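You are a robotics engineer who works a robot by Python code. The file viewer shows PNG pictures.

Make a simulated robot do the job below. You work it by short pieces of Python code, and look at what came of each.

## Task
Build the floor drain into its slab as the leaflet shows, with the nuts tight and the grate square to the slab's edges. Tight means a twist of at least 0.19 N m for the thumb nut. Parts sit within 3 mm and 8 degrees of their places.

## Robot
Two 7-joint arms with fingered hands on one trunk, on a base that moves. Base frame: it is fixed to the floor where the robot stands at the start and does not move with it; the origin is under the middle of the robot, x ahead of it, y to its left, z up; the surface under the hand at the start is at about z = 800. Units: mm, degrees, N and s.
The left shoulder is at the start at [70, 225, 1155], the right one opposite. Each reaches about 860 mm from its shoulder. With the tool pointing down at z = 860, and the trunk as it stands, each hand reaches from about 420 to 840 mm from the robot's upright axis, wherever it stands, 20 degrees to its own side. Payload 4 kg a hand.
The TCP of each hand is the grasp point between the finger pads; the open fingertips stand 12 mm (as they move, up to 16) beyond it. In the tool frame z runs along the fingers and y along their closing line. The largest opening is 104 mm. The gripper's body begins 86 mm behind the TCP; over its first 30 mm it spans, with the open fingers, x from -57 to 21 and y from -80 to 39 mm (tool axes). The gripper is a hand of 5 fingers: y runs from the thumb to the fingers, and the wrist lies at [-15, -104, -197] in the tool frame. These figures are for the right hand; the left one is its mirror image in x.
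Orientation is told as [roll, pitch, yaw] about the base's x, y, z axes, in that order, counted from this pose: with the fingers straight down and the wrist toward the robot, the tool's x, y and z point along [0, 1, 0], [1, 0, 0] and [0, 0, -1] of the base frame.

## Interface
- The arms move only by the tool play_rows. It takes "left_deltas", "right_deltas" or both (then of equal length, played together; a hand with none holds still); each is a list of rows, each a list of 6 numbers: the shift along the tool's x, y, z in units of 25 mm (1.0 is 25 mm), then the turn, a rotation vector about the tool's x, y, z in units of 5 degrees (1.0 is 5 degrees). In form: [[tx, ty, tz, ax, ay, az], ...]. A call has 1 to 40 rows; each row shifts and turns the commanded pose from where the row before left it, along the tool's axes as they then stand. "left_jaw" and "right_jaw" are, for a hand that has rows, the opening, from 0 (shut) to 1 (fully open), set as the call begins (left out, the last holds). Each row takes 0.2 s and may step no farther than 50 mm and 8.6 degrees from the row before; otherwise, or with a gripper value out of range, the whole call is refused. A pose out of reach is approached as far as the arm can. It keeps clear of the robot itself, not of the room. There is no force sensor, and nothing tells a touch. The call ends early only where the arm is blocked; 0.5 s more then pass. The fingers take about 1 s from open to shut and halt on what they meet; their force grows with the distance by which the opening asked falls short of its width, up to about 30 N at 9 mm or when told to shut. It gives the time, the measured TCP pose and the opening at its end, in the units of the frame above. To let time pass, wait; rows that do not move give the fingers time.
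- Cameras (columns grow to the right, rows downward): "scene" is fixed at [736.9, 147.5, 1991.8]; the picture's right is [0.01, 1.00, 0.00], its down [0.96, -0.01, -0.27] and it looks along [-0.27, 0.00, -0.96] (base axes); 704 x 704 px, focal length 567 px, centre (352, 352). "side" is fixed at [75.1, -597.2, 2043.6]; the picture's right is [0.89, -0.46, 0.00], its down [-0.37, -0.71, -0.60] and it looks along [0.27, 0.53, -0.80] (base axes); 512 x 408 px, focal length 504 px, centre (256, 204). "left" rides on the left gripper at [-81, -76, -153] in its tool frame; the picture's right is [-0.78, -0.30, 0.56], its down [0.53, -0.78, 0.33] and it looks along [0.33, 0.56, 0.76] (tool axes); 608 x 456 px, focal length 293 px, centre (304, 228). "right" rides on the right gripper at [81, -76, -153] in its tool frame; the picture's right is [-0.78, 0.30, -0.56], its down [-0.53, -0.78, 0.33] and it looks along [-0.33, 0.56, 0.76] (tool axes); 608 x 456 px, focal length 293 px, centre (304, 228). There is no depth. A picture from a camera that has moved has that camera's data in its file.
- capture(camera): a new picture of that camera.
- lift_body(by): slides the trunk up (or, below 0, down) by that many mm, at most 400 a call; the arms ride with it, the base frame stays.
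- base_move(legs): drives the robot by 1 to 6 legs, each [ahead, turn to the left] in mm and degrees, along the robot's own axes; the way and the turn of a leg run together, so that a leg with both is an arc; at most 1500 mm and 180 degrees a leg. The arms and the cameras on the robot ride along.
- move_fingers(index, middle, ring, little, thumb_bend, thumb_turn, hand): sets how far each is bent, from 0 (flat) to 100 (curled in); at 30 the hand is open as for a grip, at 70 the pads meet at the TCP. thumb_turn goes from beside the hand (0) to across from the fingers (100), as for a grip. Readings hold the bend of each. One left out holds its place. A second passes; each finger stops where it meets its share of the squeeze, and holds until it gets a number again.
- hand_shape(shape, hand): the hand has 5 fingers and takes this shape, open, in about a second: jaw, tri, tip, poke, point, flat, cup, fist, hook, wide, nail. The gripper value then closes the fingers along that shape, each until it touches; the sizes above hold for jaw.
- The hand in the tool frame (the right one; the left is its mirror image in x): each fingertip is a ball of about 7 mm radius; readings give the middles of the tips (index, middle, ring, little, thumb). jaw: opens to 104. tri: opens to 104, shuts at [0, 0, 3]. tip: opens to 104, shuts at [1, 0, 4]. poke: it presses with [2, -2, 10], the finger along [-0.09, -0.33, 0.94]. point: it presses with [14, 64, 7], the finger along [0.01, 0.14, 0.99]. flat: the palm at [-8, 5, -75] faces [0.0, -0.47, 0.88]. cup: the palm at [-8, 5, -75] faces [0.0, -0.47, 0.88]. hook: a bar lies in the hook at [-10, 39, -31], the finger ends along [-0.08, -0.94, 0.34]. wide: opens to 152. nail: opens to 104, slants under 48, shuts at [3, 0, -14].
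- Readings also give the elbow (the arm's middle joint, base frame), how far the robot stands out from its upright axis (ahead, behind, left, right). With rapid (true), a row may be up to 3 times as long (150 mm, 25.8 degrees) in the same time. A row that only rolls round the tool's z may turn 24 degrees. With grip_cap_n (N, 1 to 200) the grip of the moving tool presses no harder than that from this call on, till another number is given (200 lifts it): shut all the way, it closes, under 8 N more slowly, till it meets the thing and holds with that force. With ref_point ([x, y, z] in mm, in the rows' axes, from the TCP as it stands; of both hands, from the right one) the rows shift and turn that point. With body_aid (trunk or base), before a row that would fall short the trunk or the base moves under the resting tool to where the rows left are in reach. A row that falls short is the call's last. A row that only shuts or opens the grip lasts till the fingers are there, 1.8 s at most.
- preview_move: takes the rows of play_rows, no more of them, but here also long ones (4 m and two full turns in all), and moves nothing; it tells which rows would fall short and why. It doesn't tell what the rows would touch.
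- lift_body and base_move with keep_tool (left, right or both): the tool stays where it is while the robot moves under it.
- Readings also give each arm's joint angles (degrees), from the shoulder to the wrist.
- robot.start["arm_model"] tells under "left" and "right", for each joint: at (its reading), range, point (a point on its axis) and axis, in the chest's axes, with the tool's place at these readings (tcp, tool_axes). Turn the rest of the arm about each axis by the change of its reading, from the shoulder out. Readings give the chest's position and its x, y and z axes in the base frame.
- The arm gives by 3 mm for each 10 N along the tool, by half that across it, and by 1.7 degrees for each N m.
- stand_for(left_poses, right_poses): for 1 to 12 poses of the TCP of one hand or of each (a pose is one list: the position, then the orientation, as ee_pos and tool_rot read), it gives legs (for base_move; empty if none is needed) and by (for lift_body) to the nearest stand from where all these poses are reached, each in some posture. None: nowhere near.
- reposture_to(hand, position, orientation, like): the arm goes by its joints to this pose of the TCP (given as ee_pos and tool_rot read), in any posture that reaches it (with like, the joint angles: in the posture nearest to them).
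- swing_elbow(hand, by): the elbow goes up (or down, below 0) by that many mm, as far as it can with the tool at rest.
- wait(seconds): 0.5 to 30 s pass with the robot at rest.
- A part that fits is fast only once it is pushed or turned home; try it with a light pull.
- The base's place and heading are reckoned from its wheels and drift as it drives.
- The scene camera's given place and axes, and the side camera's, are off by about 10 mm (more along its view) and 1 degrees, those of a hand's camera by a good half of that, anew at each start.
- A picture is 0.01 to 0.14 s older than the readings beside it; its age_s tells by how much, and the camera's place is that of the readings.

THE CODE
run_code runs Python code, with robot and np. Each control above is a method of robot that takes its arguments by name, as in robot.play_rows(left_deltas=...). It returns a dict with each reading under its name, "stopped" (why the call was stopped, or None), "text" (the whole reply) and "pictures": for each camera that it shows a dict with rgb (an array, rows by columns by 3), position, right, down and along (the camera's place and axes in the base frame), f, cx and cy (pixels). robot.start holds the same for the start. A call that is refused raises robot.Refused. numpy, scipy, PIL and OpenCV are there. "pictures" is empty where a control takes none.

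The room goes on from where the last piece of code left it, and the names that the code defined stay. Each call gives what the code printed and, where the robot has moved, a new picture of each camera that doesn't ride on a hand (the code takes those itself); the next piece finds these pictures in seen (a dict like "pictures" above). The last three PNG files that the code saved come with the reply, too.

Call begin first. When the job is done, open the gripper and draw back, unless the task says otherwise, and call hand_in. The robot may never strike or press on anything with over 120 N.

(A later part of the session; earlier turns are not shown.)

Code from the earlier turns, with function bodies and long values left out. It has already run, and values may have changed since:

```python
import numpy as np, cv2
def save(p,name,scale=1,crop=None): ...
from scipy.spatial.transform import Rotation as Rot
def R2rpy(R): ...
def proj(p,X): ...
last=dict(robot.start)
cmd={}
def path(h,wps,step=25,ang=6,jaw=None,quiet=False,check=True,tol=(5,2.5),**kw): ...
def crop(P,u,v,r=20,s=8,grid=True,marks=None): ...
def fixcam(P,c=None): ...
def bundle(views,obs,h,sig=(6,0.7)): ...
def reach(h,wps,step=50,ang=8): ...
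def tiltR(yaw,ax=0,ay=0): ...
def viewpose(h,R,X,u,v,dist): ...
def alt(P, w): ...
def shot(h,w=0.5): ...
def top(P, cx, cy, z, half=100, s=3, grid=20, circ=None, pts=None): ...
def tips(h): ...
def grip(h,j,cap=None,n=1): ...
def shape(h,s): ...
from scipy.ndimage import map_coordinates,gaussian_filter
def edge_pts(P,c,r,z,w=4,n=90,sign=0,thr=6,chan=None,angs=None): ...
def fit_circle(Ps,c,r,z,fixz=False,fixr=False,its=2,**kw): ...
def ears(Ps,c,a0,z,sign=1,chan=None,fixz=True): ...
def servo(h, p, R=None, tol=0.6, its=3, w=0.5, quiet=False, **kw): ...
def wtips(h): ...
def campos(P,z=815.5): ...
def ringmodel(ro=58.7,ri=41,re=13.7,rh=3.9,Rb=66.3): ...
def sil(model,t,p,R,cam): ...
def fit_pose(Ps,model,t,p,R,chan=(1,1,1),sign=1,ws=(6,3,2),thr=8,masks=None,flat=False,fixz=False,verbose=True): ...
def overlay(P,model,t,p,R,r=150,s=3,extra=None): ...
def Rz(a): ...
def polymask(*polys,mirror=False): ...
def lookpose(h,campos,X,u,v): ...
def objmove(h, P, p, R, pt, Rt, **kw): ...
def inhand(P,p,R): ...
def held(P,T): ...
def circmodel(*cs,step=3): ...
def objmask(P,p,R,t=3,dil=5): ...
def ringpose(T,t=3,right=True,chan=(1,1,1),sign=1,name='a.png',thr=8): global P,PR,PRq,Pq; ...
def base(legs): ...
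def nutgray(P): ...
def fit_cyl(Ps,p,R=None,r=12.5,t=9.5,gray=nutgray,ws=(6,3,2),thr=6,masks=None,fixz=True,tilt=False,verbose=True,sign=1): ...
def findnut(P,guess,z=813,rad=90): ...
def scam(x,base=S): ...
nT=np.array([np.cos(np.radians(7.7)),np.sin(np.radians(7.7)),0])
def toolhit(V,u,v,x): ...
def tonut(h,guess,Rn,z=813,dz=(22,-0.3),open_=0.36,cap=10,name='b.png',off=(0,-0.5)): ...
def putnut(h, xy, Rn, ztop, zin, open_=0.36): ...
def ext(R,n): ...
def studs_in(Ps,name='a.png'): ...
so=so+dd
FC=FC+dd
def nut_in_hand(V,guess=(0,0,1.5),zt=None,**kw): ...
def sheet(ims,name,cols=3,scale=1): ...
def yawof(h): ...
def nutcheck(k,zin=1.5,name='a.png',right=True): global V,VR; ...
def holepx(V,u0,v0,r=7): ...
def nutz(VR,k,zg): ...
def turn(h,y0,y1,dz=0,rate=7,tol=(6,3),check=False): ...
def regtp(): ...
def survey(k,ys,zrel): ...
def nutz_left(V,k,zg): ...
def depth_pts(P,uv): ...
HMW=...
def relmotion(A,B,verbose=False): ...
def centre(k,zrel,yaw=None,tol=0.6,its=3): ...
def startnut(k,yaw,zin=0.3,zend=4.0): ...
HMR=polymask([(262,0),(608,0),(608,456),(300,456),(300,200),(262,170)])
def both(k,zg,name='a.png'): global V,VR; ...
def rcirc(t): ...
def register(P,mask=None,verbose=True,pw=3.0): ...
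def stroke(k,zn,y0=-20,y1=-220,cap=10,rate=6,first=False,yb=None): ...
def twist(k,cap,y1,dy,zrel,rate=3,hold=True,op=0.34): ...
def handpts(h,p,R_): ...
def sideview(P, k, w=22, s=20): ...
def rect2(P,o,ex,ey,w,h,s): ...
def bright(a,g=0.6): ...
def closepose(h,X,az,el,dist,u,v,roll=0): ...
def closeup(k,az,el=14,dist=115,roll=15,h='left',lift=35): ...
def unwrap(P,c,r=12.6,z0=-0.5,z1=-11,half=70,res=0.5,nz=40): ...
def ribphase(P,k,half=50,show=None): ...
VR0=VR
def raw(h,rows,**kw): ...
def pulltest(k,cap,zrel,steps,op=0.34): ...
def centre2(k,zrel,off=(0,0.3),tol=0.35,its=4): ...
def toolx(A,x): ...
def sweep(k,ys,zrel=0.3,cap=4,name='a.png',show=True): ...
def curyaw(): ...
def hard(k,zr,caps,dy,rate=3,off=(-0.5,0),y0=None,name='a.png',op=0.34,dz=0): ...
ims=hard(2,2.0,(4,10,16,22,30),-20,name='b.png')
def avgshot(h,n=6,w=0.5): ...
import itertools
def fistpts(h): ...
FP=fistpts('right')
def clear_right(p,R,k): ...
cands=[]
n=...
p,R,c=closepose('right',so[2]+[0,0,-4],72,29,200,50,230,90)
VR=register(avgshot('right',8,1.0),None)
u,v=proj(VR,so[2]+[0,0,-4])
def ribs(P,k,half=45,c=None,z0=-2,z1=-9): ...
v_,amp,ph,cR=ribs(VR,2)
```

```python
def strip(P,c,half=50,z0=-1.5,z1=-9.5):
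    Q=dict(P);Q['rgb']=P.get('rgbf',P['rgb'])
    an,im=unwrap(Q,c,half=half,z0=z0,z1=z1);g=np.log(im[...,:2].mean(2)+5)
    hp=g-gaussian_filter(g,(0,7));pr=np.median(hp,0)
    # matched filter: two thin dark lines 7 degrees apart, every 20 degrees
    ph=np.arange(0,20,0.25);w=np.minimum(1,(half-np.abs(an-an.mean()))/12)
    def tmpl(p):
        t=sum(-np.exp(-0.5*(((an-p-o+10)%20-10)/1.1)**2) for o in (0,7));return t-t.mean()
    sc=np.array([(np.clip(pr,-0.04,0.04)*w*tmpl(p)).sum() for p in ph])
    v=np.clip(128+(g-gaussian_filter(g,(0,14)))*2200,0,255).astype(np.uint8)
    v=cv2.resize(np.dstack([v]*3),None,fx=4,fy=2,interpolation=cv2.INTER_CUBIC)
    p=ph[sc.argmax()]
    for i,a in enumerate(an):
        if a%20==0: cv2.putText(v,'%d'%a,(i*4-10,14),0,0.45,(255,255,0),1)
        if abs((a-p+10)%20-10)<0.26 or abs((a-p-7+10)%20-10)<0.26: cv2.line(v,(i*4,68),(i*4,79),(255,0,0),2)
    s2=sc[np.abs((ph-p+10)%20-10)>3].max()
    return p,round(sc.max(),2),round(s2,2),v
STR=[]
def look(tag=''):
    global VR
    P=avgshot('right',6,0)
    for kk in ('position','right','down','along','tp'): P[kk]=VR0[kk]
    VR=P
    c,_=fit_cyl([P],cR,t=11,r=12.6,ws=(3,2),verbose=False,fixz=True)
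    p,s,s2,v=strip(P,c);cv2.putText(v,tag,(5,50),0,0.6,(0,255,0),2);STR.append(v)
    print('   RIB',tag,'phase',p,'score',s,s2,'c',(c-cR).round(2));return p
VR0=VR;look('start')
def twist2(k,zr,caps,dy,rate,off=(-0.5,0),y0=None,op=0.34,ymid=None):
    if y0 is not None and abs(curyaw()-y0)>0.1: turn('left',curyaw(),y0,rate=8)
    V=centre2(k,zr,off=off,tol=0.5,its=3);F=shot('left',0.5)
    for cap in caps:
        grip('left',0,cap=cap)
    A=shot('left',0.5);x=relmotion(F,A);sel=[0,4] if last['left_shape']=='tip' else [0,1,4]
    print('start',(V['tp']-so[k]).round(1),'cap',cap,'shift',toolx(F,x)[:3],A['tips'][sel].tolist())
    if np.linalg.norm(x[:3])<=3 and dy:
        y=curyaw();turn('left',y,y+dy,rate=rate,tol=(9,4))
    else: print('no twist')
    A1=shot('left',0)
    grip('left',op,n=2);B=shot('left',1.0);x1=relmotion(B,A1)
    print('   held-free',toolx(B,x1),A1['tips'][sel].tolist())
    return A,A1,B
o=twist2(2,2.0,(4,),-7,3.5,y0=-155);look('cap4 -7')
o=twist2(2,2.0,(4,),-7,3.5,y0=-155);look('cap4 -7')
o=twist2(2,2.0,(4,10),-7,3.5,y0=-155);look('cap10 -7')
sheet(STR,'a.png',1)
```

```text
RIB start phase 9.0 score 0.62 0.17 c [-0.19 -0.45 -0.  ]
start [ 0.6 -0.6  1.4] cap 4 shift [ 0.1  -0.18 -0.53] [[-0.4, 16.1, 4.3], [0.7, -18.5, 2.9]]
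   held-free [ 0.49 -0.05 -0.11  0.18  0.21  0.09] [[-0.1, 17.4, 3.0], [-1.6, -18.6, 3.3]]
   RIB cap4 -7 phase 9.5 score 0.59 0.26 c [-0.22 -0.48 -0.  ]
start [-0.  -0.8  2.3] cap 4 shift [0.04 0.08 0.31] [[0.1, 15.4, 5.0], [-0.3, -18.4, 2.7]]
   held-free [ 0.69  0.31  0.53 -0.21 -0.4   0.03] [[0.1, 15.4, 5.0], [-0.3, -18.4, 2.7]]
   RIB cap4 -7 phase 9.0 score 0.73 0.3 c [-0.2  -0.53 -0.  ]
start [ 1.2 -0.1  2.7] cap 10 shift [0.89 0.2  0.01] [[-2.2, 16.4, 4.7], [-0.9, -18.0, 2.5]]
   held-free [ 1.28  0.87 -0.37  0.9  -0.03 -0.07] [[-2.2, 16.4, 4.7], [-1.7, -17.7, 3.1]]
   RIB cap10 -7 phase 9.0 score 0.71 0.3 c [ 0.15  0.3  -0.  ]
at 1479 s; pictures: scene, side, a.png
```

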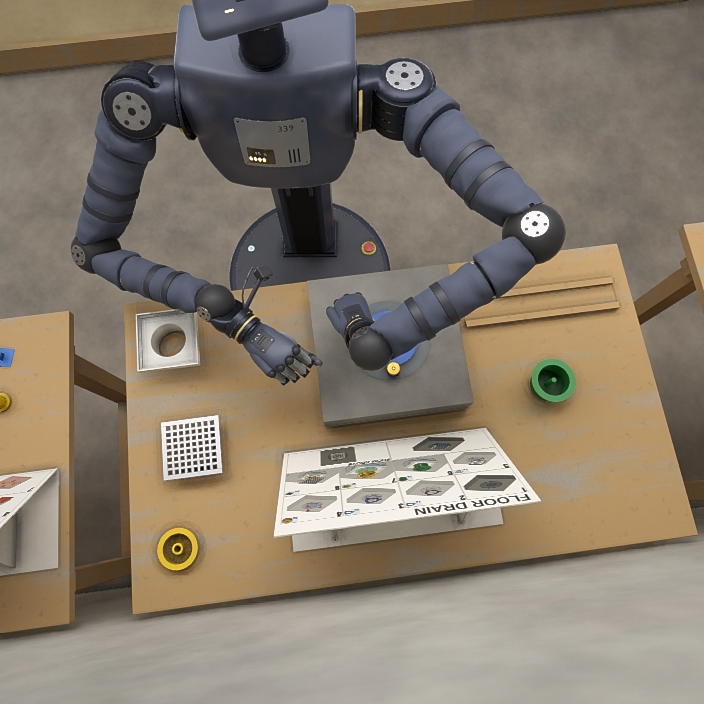

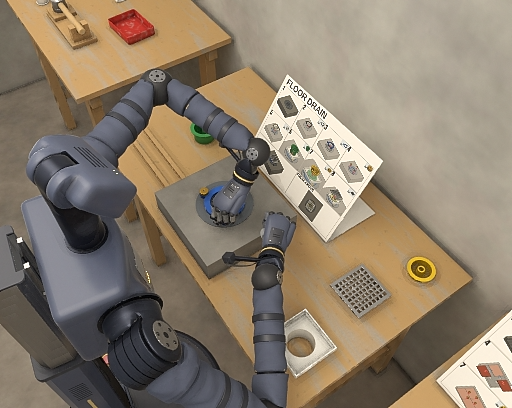

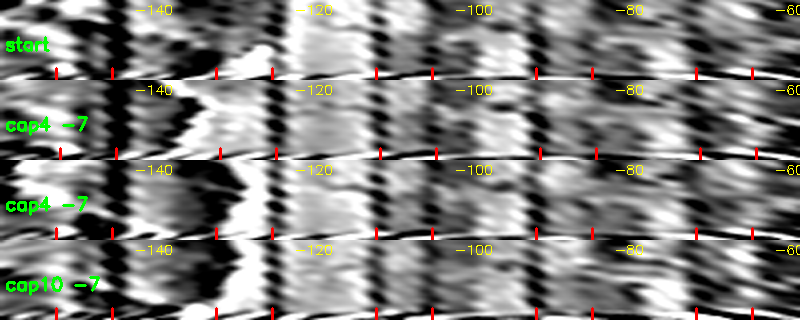

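```python
STR=STR[-1:]
o=twist2(2,2.0,(4,10),-33,8,y0=-135);look('cap10 -33')
o1=twist2(2,2.0,(4,10,16),-33,8,y0=-135);look('cap16 -33')
o2=twist2(2,2.0,(4,10,16,22),-33,8,y0=-135);look('cap22 -33')
sheet(STR,'a.png',1)
sheet([crop(W,312,285,40,6) for W in o[:2]+o1[:2]+o2[:2]],'b.png',4)
```

```text
start [0.9 0.4 1.7] cap 10 shift [-0.01  0.65  0.83] [[0.5, 16.6, 4.6], [0.4, -17.3, 2.3]]
   held-free [ 1.12  0.41 -0.11  0.16  0.06 -0.53] [[0.5, 16.6, 4.6], [-5.3, -17.2, 2.2]]
   RIB cap10 -33 phase 4.0 score 0.64 0.24 c [ 0.21  0.22 -0.  ]
start [-0.3 -0.1  2.2] cap 16 shift [-0.92  1.26  3.18] [[0.1, 16.6, 3.5], [-0.1, -16.7, 3.2]]
no twist
   held-free [-0.81  1.37  4.37  2.64 -0.53  0.12] [[0.1, 16.6, 3.5], [-0.1, -16.7, 3.2]]
   RIB cap16 -33 phase 15.25 score 0.3 0.21 c [ 0.04  0.16 -0.  ]
start [ 1.1 -0.9  1.7] cap 22 shift [-0.08  1.01  4.37] [[-0.4, 15.1, 3.9], [0.2, -16.7, 3.3]]
no twist
   held-free [-0.09  0.33  1.57  0.33 -0.71  0.08] [[-0.4, 15.1, 3.9], [0.2, -16.7, 3.3]]
   RIB cap22 -33 phase 6.75 score 0.28 0.12 c [-0.05  0.46 -0.  ]
at 1515 s; pictures: scene, side, a.png, b.png
```

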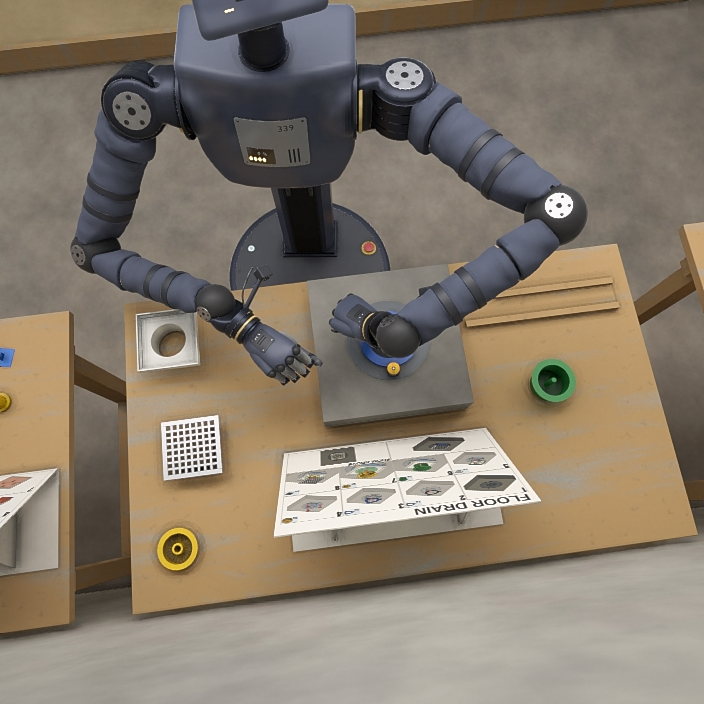

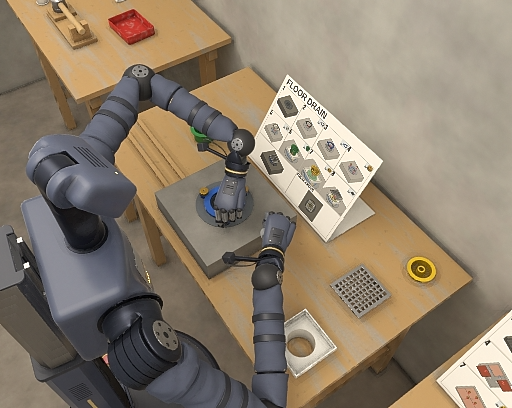

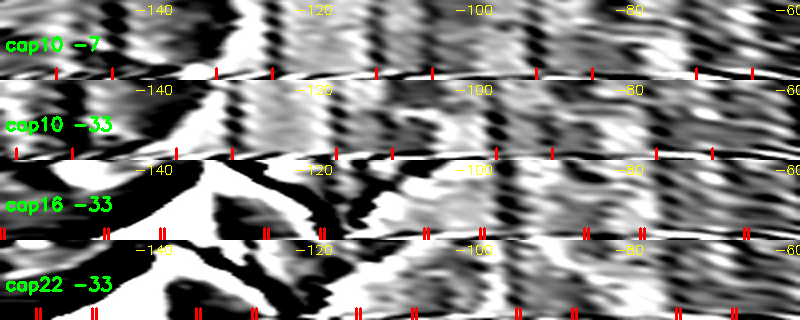

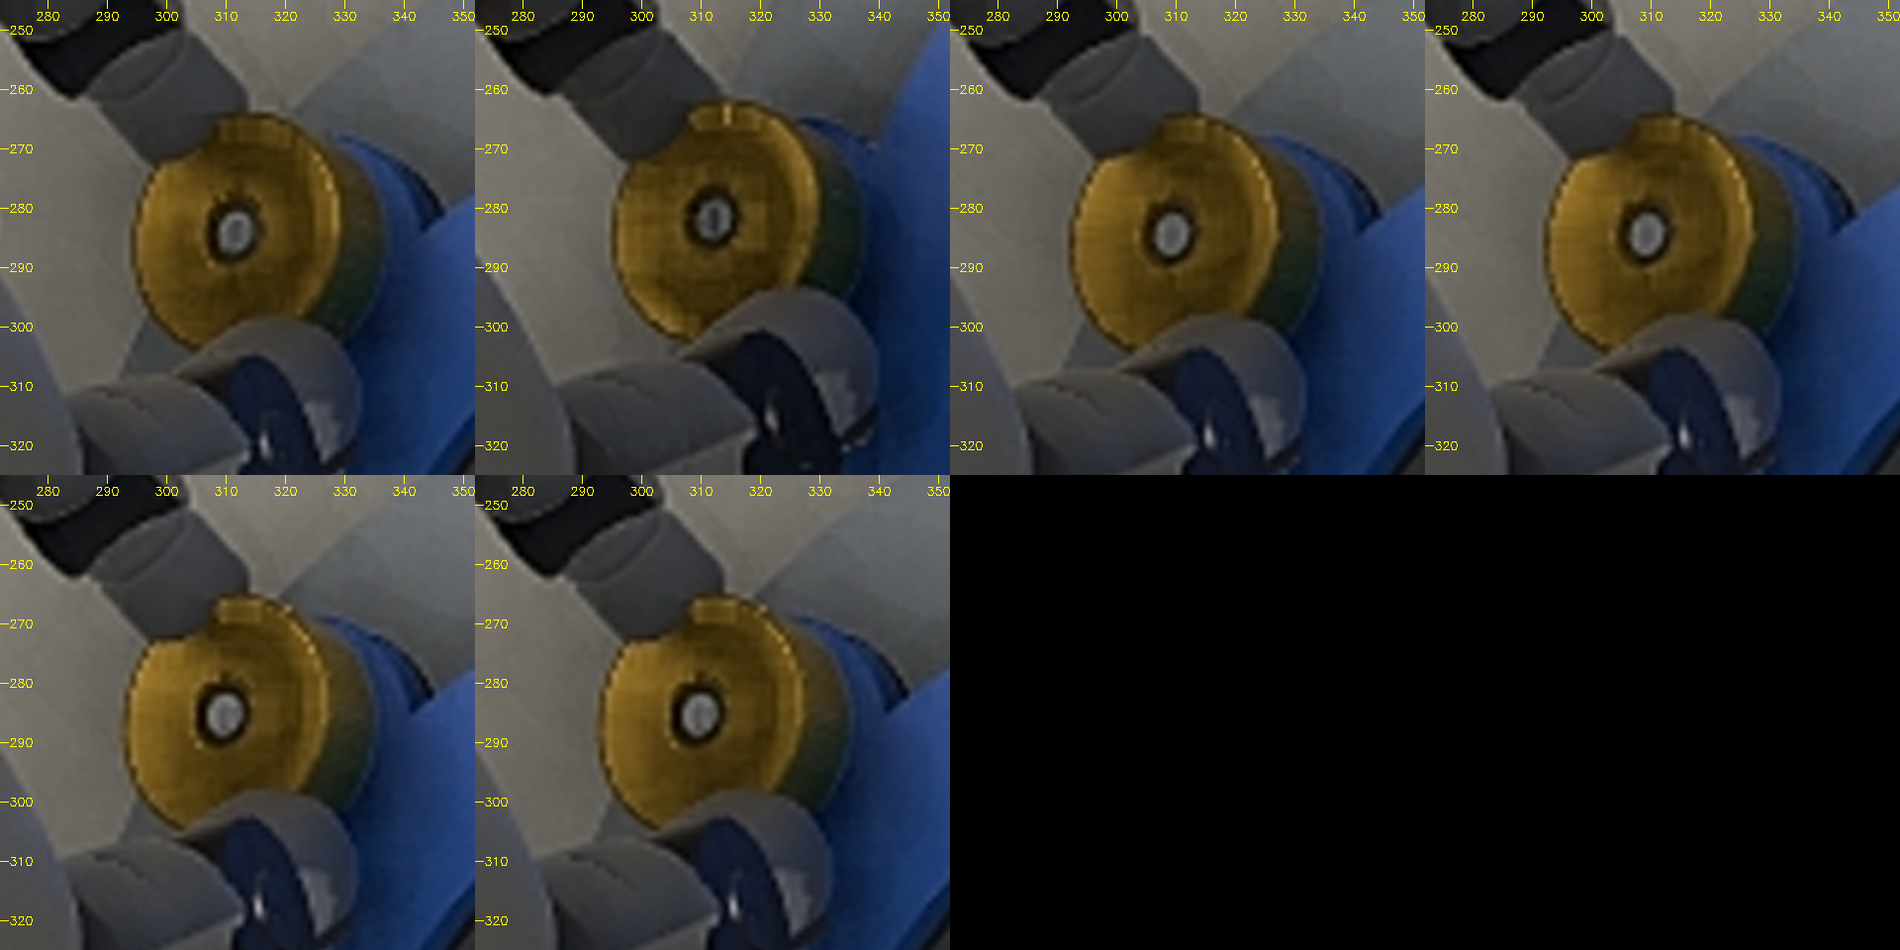

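```python
A,A1,B=o
ga=cv2.cvtColor(np.asarray(B['rgb']).astype(np.uint8),cv2.COLOR_RGB2GRAY)
f=cv2.goodFeaturesToTrack(ga,500,0.01,5,mask=(~HMW).astype(np.uint8),blockSize=5)[:,0]+.5
X,good=depth_pts(B,f)
im=cv2.resize(np.asarray(B['rgb']).astype(np.uint8),None,fx=2,fy=2)
for q,g in zip(f,good): cv2.circle(im,(int(q[0]*2),int(q[1]*2)),3,(0,255,0) if g else (255,0,0),1)
save(im,'a.png')
```

```text
at 1515 s; pictures: a.png
```

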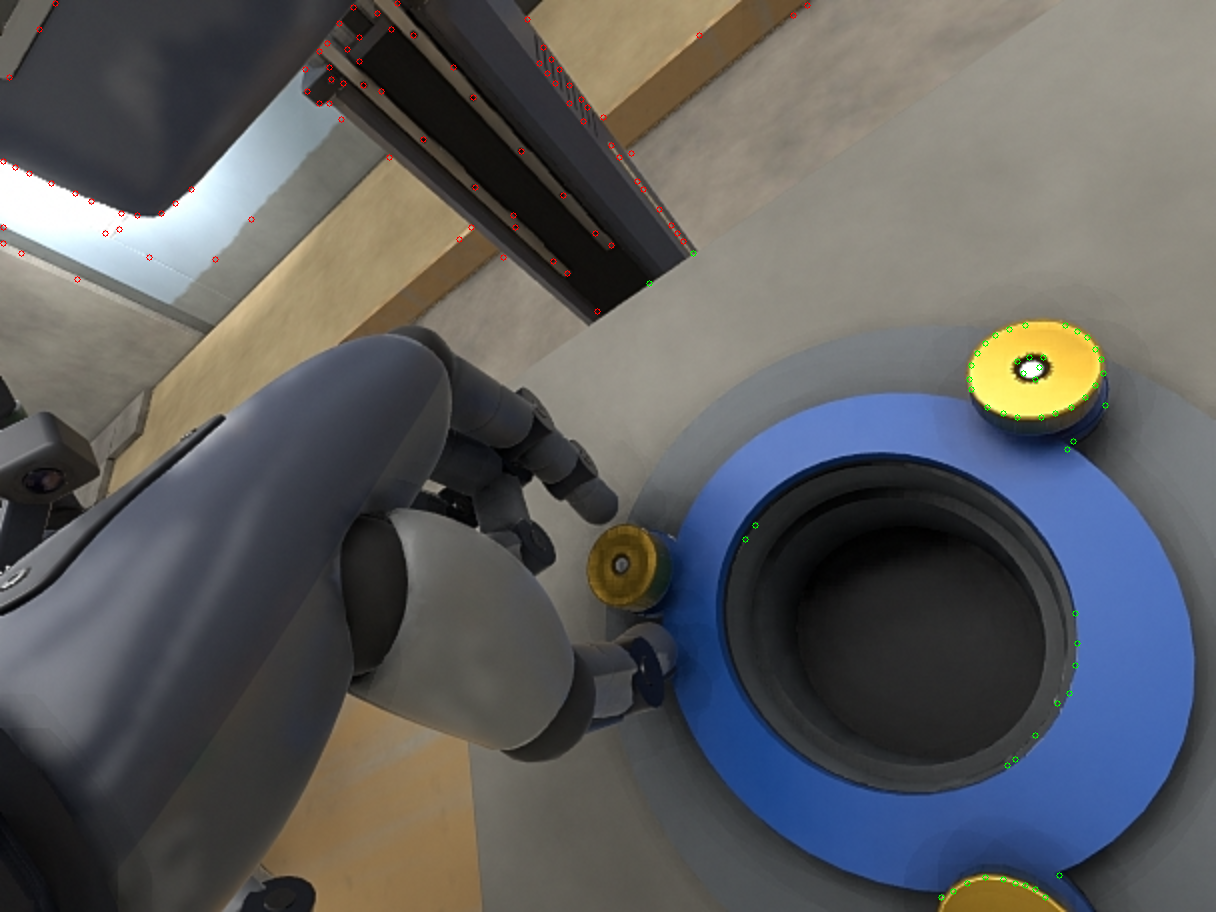

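```python
def depth2(P,uv):
    d=P['along']+np.outer((uv[:,0]-P['cx'])/P['f'],P['right'])+np.outer((uv[:,1]-P['cy'])/P['f'],P['down']);o=P['position']
    X0,good=depth_pts(P,uv);T=np.where(good,np.einsum('ij,ij->i',X0-o,d)/np.einsum('ij,ij->i',d,d),2500.)
    with np.errstate(all='ignore'):
        t=(0-o[2])/d[:,2];T=np.where(t>0,np.minimum(T,t),T)
        t=(895-o@nT)/(d@nT);T=np.where(t>0,np.minimum(T,t),T)
        bx=last['robot x, y, heading'][0]
        t=(bx+20-o[0])/d[:,0];X=o+d*t[:,None];T=np.where((t>0)&(np.abs(X[:,1])<90)&(X[:,2]>100)&(X[:,2]<1000),np.minimum(T,t),T)
        t=(bx+150-o[0])/d[:,0];X=o+d*t[:,None];T=np.where((t>0)&(np.abs(X[:,1])<190)&(X[:,2]>920),np.minimum(T,t),T)
    return o+d*T[:,None]
def _hp(P):
    a=np.asarray(P.get('rgbf',P['rgb'])).astype(np.float32);g=np.log(a.mean(2)+12)
    return cv2.GaussianBlur(g,(0,0),1.0)-cv2.GaussianBlur(g,(0,0),4.0)
def relm(A,B,mask=None,verbose=False,x0=None):
    ga,gb=_hp(A),_hp(B);mask=HMW if mask is None else mask
    gy,gx=np.gradient(ga);mag=np.hypot(gx,gy);a=np.asarray(A['rgb']).astype(int)
    brass=cv2.dilate(((a[...,0]-a[...,2]>75)&(a[...,2]<0.42*a[...,0])).astype(np.uint8),np.ones((9,9),np.uint8))>0
    ok=(~mask)&(~brass)&(mag>0.003);ok[:6]=ok[-6:]=False;ok[:,:6]=ok[:,-6:]=False
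    vv,uu=np.nonzero(ok);uv=np.stack([uu+.5,vv+.5],1);X=depth2(A,uv);I=ga[vv,uu];m_=mag[vv,uu];G=np.stack([gx[vv,uu],gy[vv,uu]],1)
    def cam(x):
        Rr=Rot.from_rotvec(np.radians(x[3:])).as_matrix();Q=dict(A);Q['position']=A['tp']+x[:3]+Rr@(A['position']-A['tp'])
        for k in ('right','down','along'): Q[k]=Rr@A[k]
        return Q
    J=np.stack([np.einsum('ij,ij->i',(proj(cam(np.eye(6)[i]*0.01),X)-uv)/0.01,G) for i in range(6)],1)
    x=np.zeros(6) if x0 is None else np.array(x0,float)
    for it in range(25):
        m=proj(cam(x),X);r=map_coordinates(gb,[m[:,1]-.5,m[:,0]-.5],order=1,mode='nearest')-I
        sg=np.sqrt(0.004**2+(0.25*m_)**2)*(4 if it<8 else 1);w=1/sg**2/(1+(r/sg)**2)
        dx=-np.linalg.solve(J.T@(J*w[:,None]),J.T@(w*r));x+=dx*(1.5 if it<15 else 1)
    if verbose: print(len(uu),np.median(np.abs(r)).round(4),np.abs(dx).max().round(4))
    return x
for oo in (o,o1,o2): print(toolx(oo[2],relm(oo[2],oo[1],verbose=True)))
for ii in (ims,): print(toolx(ii[3],relm(ii[3],ii[2],verbose=True)),toolx(ii[3],relm(ii[3],ii[0],verbose=True)))
```

```text
100976 0.0051 0.0
[ 1.06  0.3   0.07 -0.01 -0.01 -0.47]
107394 0.0036 0.0
[-0.89  0.6   0.08 -0.04 -0.08  0.16]
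107619 0.0032 0.0
[-0.29  0.23 -0.14 -0.03 -0.02  0.09]
66695 0.0047 0.0021
66695 0.002 0.0
[ 3.38 -0.24  0.32 -0.06  0.2  -0.08] [0.01 0.06 0.   0.   0.01 0.01]
at 1515 s; pictures: none, as the robot has not moved
```

```python
def twist2(k,zr,caps,dy,rate,off=(-0.5,0),y0=None,op=0.34,dz=0):
    if y0 is not None and abs(curyaw()-y0)>0.1: turn('left',curyaw(),y0,rate=8)
    V=centre2(k,zr,off=off,tol=0.5,its=3);F=shot('left',0.5)
    for cap in caps: grip('left',0,cap=cap)
    A=shot('left',0.5);x=relm(F,A);sel=[0,4] if last['left_shape']=='tip' else [0,1,4]
    print('start',(V['tp']-so[k]).round(1),'caps',caps,'shift',toolx(F,x),A['tips'][sel].tolist())
    if np.linalg.norm(x[:3])<=3 and dy:
        y=curyaw();turn('left',y,y+dy,rate=rate,dz=dz,tol=(9,4))
    else: print('no twist')
    A1=shot('left',0);A2=shot('left',1.0);A3=shot('left',1.0)
    grip('left',op,n=2);B=shot('left',1.5);xs=[relm(B,W) for W in (A1,A2,A3)]
    print('   held-free',toolx(B,xs[0]),toolx(B,xs[2]),'Nm',[round(float(x[5]/1.7),2) for x in xs],A3['tips'][sel].tolist())
    return A,A3,B
STR=[]
o0=twist2(2,2.0,(),-33,8,y0=-135);look('control')
o=twist2(2,2.0,(4,10),-33,8,y0=-135);look('cap10 -33')
o1=twist2(2,2.0,(4,10,16),-33,8,y0=-135);look('cap16 -33')
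sheet(STR,'a.png',1)
sheet([crop(W,312,285,40,6) for W in o[:2]+o1[:2]],'b.png',4)
```

```text
start [ 0.1 -0.   1.8] caps () shift [-0.   -0.02 -0.01  0.    0.   -0.  ] [[1.1, 24.9, 3.8], [0.3, -26.7, 3.2]]
   held-free [ 0.31 -0.2  -0.03  0.02  0.1   0.06] [-0.   -0.01 -0.01  0.   -0.   -0.  ] Nm [-0.04, -0.01, 0.0] [[1.1, 24.9, 3.8], [0.3, -26.7, 3.2]]
   RIB control phase 5.0 score 0.68 0.27 c [ 0.16  0.37 -0.  ]
start [ 0.1 -0.4  1.4] caps (4, 10) shift [-0.24  0.71  0.01 -0.02 -0.    0.06] [[-0.3, 15.2, 3.8], [-0.2, -18.3, 2.4]]
   held-free [ 0.7   0.69  0.55 -0.09  0.15 -0.14] [ 0.25  0.38  0.6  -0.08  0.03 -0.37] Nm [0.08, 0.2, 0.22] [[-0.5, 16.6, 3.9], [-4.0, -17.5, 2.6]]
   RIB cap10 -33 phase 1.0 score 0.71 0.25 c [ 0.2  0.4 -0. ]
start [ 0.6 -0.2  2.4] caps (4, 10, 16) shift [ 0.75  0.5  -0.08 -0.01  0.01 -0.01] [[-0.8, 16.6, 3.8], [-0.2, -17.3, 2.9]]
   held-free [ 0.65  0.58 -0.37 -0.02  0.1  -0.2 ] [-1.86  1.02  0.2  -0.13 -0.73  0.75] Nm [0.12, 0.22, -0.44] [[-1.9, 12.9, 4.1], [3.6, -16.3, 1.8]]
   RIB cap16 -33 phase 9.75 score 0.61 0.19 c [ 0.1   0.17 -0.  ]
at 1557 s; pictures: scene, side, a.png, b.png
```

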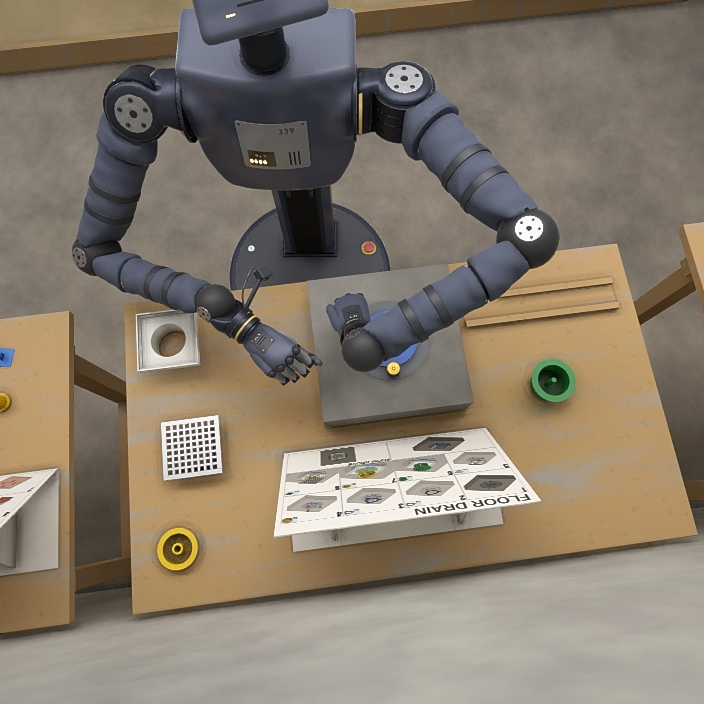

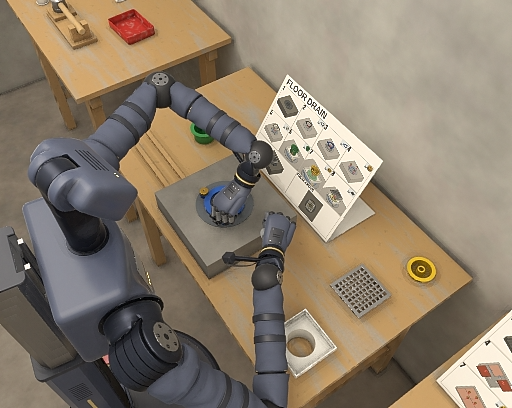

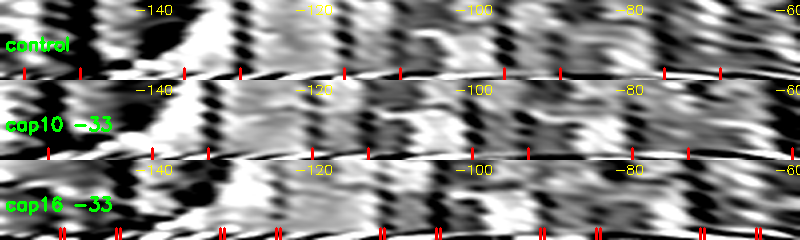

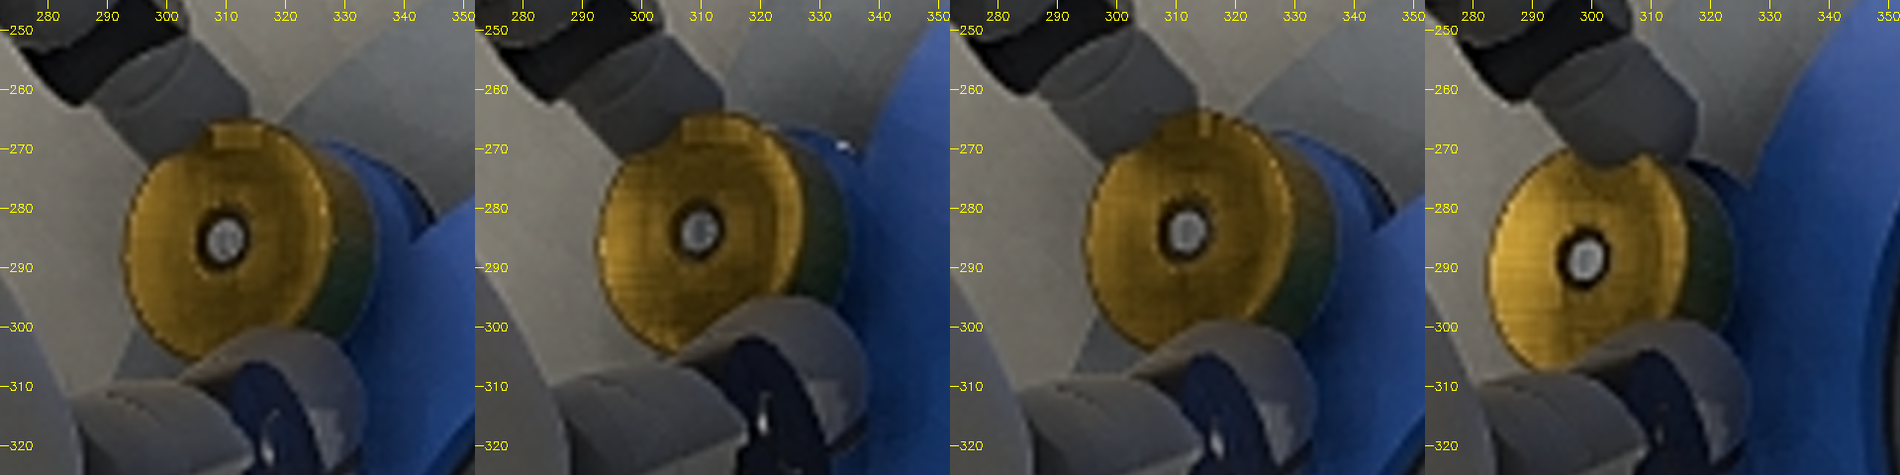

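```python
STR=STR[-1:]
o=twist2(2,2.0,(4,10),-48,8,y0=-120);look('cap10 -48')
o1=twist2(2,2.0,(4,10),-48,8,y0=-120);look('cap10 -48')
o2=twist2(2,2.0,(4,10),-72,8,y0=-96);look('cap10 -72')
sheet(STR,'a.png',1)
sheet([crop(W,312,285,40,6) for W in o[:2]+o1[:2]+o2[:2]],'b.png',4)
```

```text
start [0.6 0.1 1.7] caps (4, 10) shift [-0.02  0.44 -0.11 -0.04  0.   -0.02] [[-0.1, 14.7, 4.1], [1.1, -17.8, 2.7]]
   held-free [ 2.82  1.07 -0.99 -0.09  0.54  0.05] [ 2.76  1.06 -0.95 -0.03  0.26  0.18] Nm [-0.03, -0.1, -0.1] [[-0.2, 16.1, 5.2], [0.4, -17.0, 2.0]]
   RIB cap10 -48 phase 9.75 score 0.54 0.16 c [ 0.08  0.19 -0.  ]
start [ 1.  -0.8  1.8] caps (4, 10) shift [ 0.03  0.21 -0.08 -0.01  0.   -0.02] [[0.1, 14.9, 4.0], [0.0, -18.1, 3.0]]
   held-free [ 0.78  0.45 -0.07 -0.07  0.2  -0.07] [ 1.    0.41 -0.07 -0.1   0.14 -0.  ] Nm [0.04, 0.0, 0.0] [[-0.3, 16.7, 3.9], [-0.1, -17.7, 3.1]]
   RIB cap10 -48 phase 9.5 score 0.56 0.23 c [ 0.12  0.19 -0.  ]
start [ 0.5 -0.5  2.2] caps (4, 10) shift [ 0.72 -0.49  0.29  0.01 -0.02 -0.08] [[-0.8, 16.4, 3.3], [0.2, -16.4, 3.1]]
   held-free [-1.    1.02 -0.18 -0.47 -0.14 -0.08] [-1.41  0.94 -0.09 -0.16 -0.2   0.14] Nm [0.05, -0.02, -0.08] [[-0.1, 17.4, 3.9], [0.0, -15.3, 3.8]]
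   RIB cap10 -72 phase 3.75 score 0.6 0.21 c [ 0.16  0.28 -0.  ]
at 1604 s; pictures: scene, side, a.png, b.png
```

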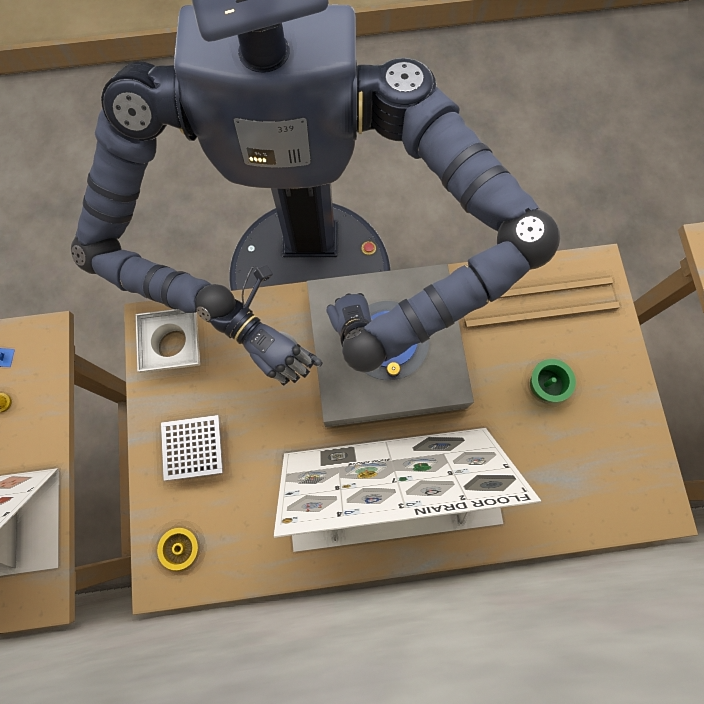

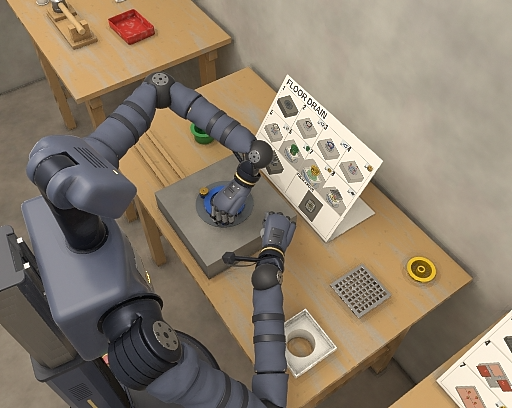

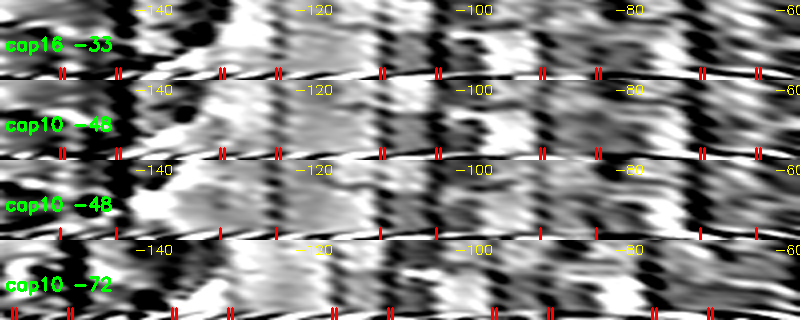

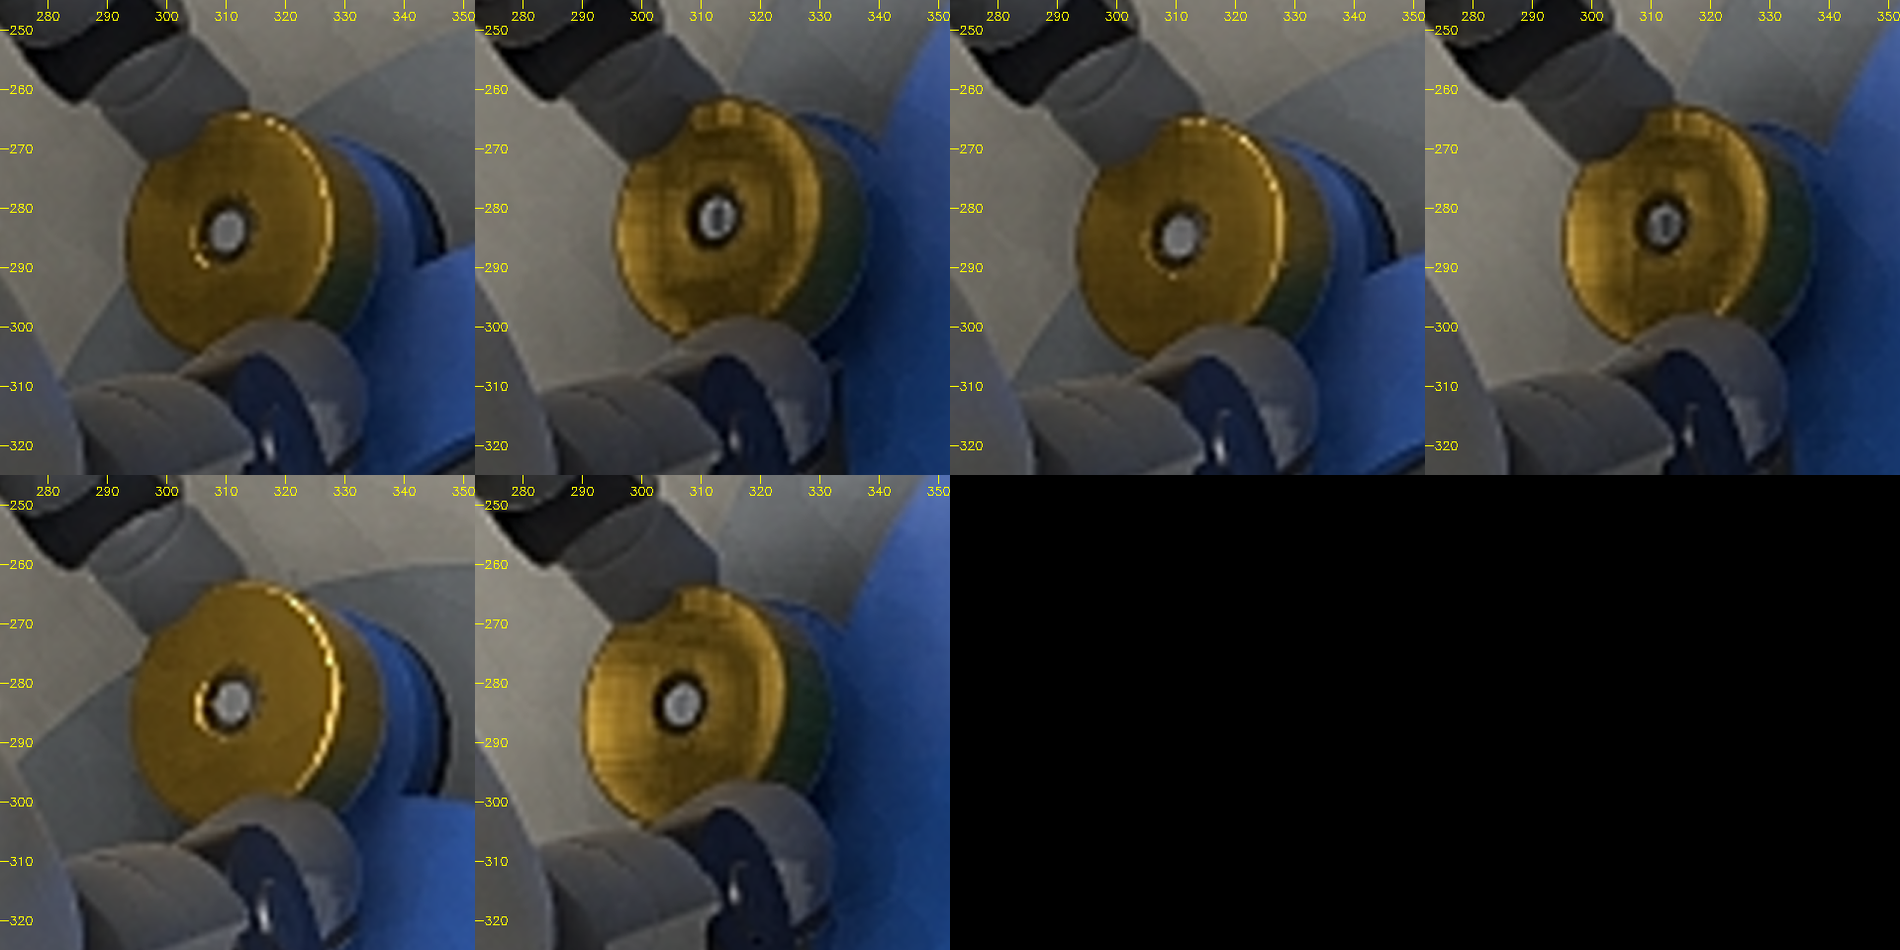

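```python
STR=STR[-1:];oo=[]
for dy in (-18,-13,-23,-18):
    o=twist2(2,2.0,(4,10),dy,6,y0=-168-dy);look('cap10 %d'%dy);oo+=o[:2]
sheet(STR,'a.png',1)
sheet([crop(W,312,285,40,6) for W in oo],'b.png',4)
```

```text
start [ 0.3 -0.7  1.8] caps (4, 10) shift [ 0.38  0.71  0.   -0.07  0.03  0.01] [[-0.8, 15.3, 5.0], [0.3, -16.9, 3.2]]
   held-free [ 0.66  0.67  0.29 -0.16  0.11  0.02] [-0.01  0.55  0.12 -0.05 -0.02 -0.2 ] Nm [-0.01, 0.06, 0.12] [[-0.1, 15.9, 4.9], [-0.6, -16.9, 2.6]]
   RIB cap10 -18 phase 3.5 score 0.62 0.21 c [ 0.18  0.23 -0.  ]
start [-0.  -0.7  1.9] caps (4, 10) shift [-0.09 -0.02 -0.1  -0.01 -0.    0.05] [[0.4, 16.1, 4.3], [0.3, -17.0, 3.6]]
   held-free [ 0.39 -0.03 -0.27  0.03  0.12 -0.13] [ 0.22  0.17 -0.   -0.03  0.   -0.17] Nm [0.08, 0.09, 0.1] [[-0.8, 16.2, 3.8], [-1.0, -16.9, 2.8]]
   RIB cap10 -13 phase 3.5 score 0.74 0.23 c [ 0.18  0.21 -0.  ]
start [0.  0.3 1. ] caps (4, 10) shift [ 0.56  0.43 -0.06 -0.05  0.02 -0.  ] [[-0.2, 15.1, 4.7], [-0.4, -18.7, 2.0]]
   held-free [ 0.05  0.95 -0.09 -0.04  0.05 -0.06] [-0.18  0.97 -0.03 -0.09 -0.08 -0.21] Nm [0.04, 0.11, 0.12] [[0.5, 16.0, 5.1], [-0.9, -17.3, 2.5]]
   RIB cap10 -23 phase 3.75 score 0.61 0.21 c [ 0.13  0.23 -0.  ]
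start [ 0.6 -0.3  1.7] caps (4, 10) shift [ 0.24  0.92 -0.16 -0.04  0.04 -0.02] [[-1.2, 16.8, 5.0], [0.8, -18.1, 2.9]]
   held-free [ 0.6   0.72 -0.14 -0.09  0.12  0.01] [ 0.24  0.96  0.03 -0.13  0.02 -0.05] Nm [-0.01, 0.0, 0.03] [[-0.3, 16.2, 4.9], [-0.7, -16.7, 1.9]]
   RIB cap10 -18 phase 3.25 score 0.66 0.19 c [ 0.14  0.22 -0.  ]
at 1654 s; pictures: scene, side, a.png, b.png
```

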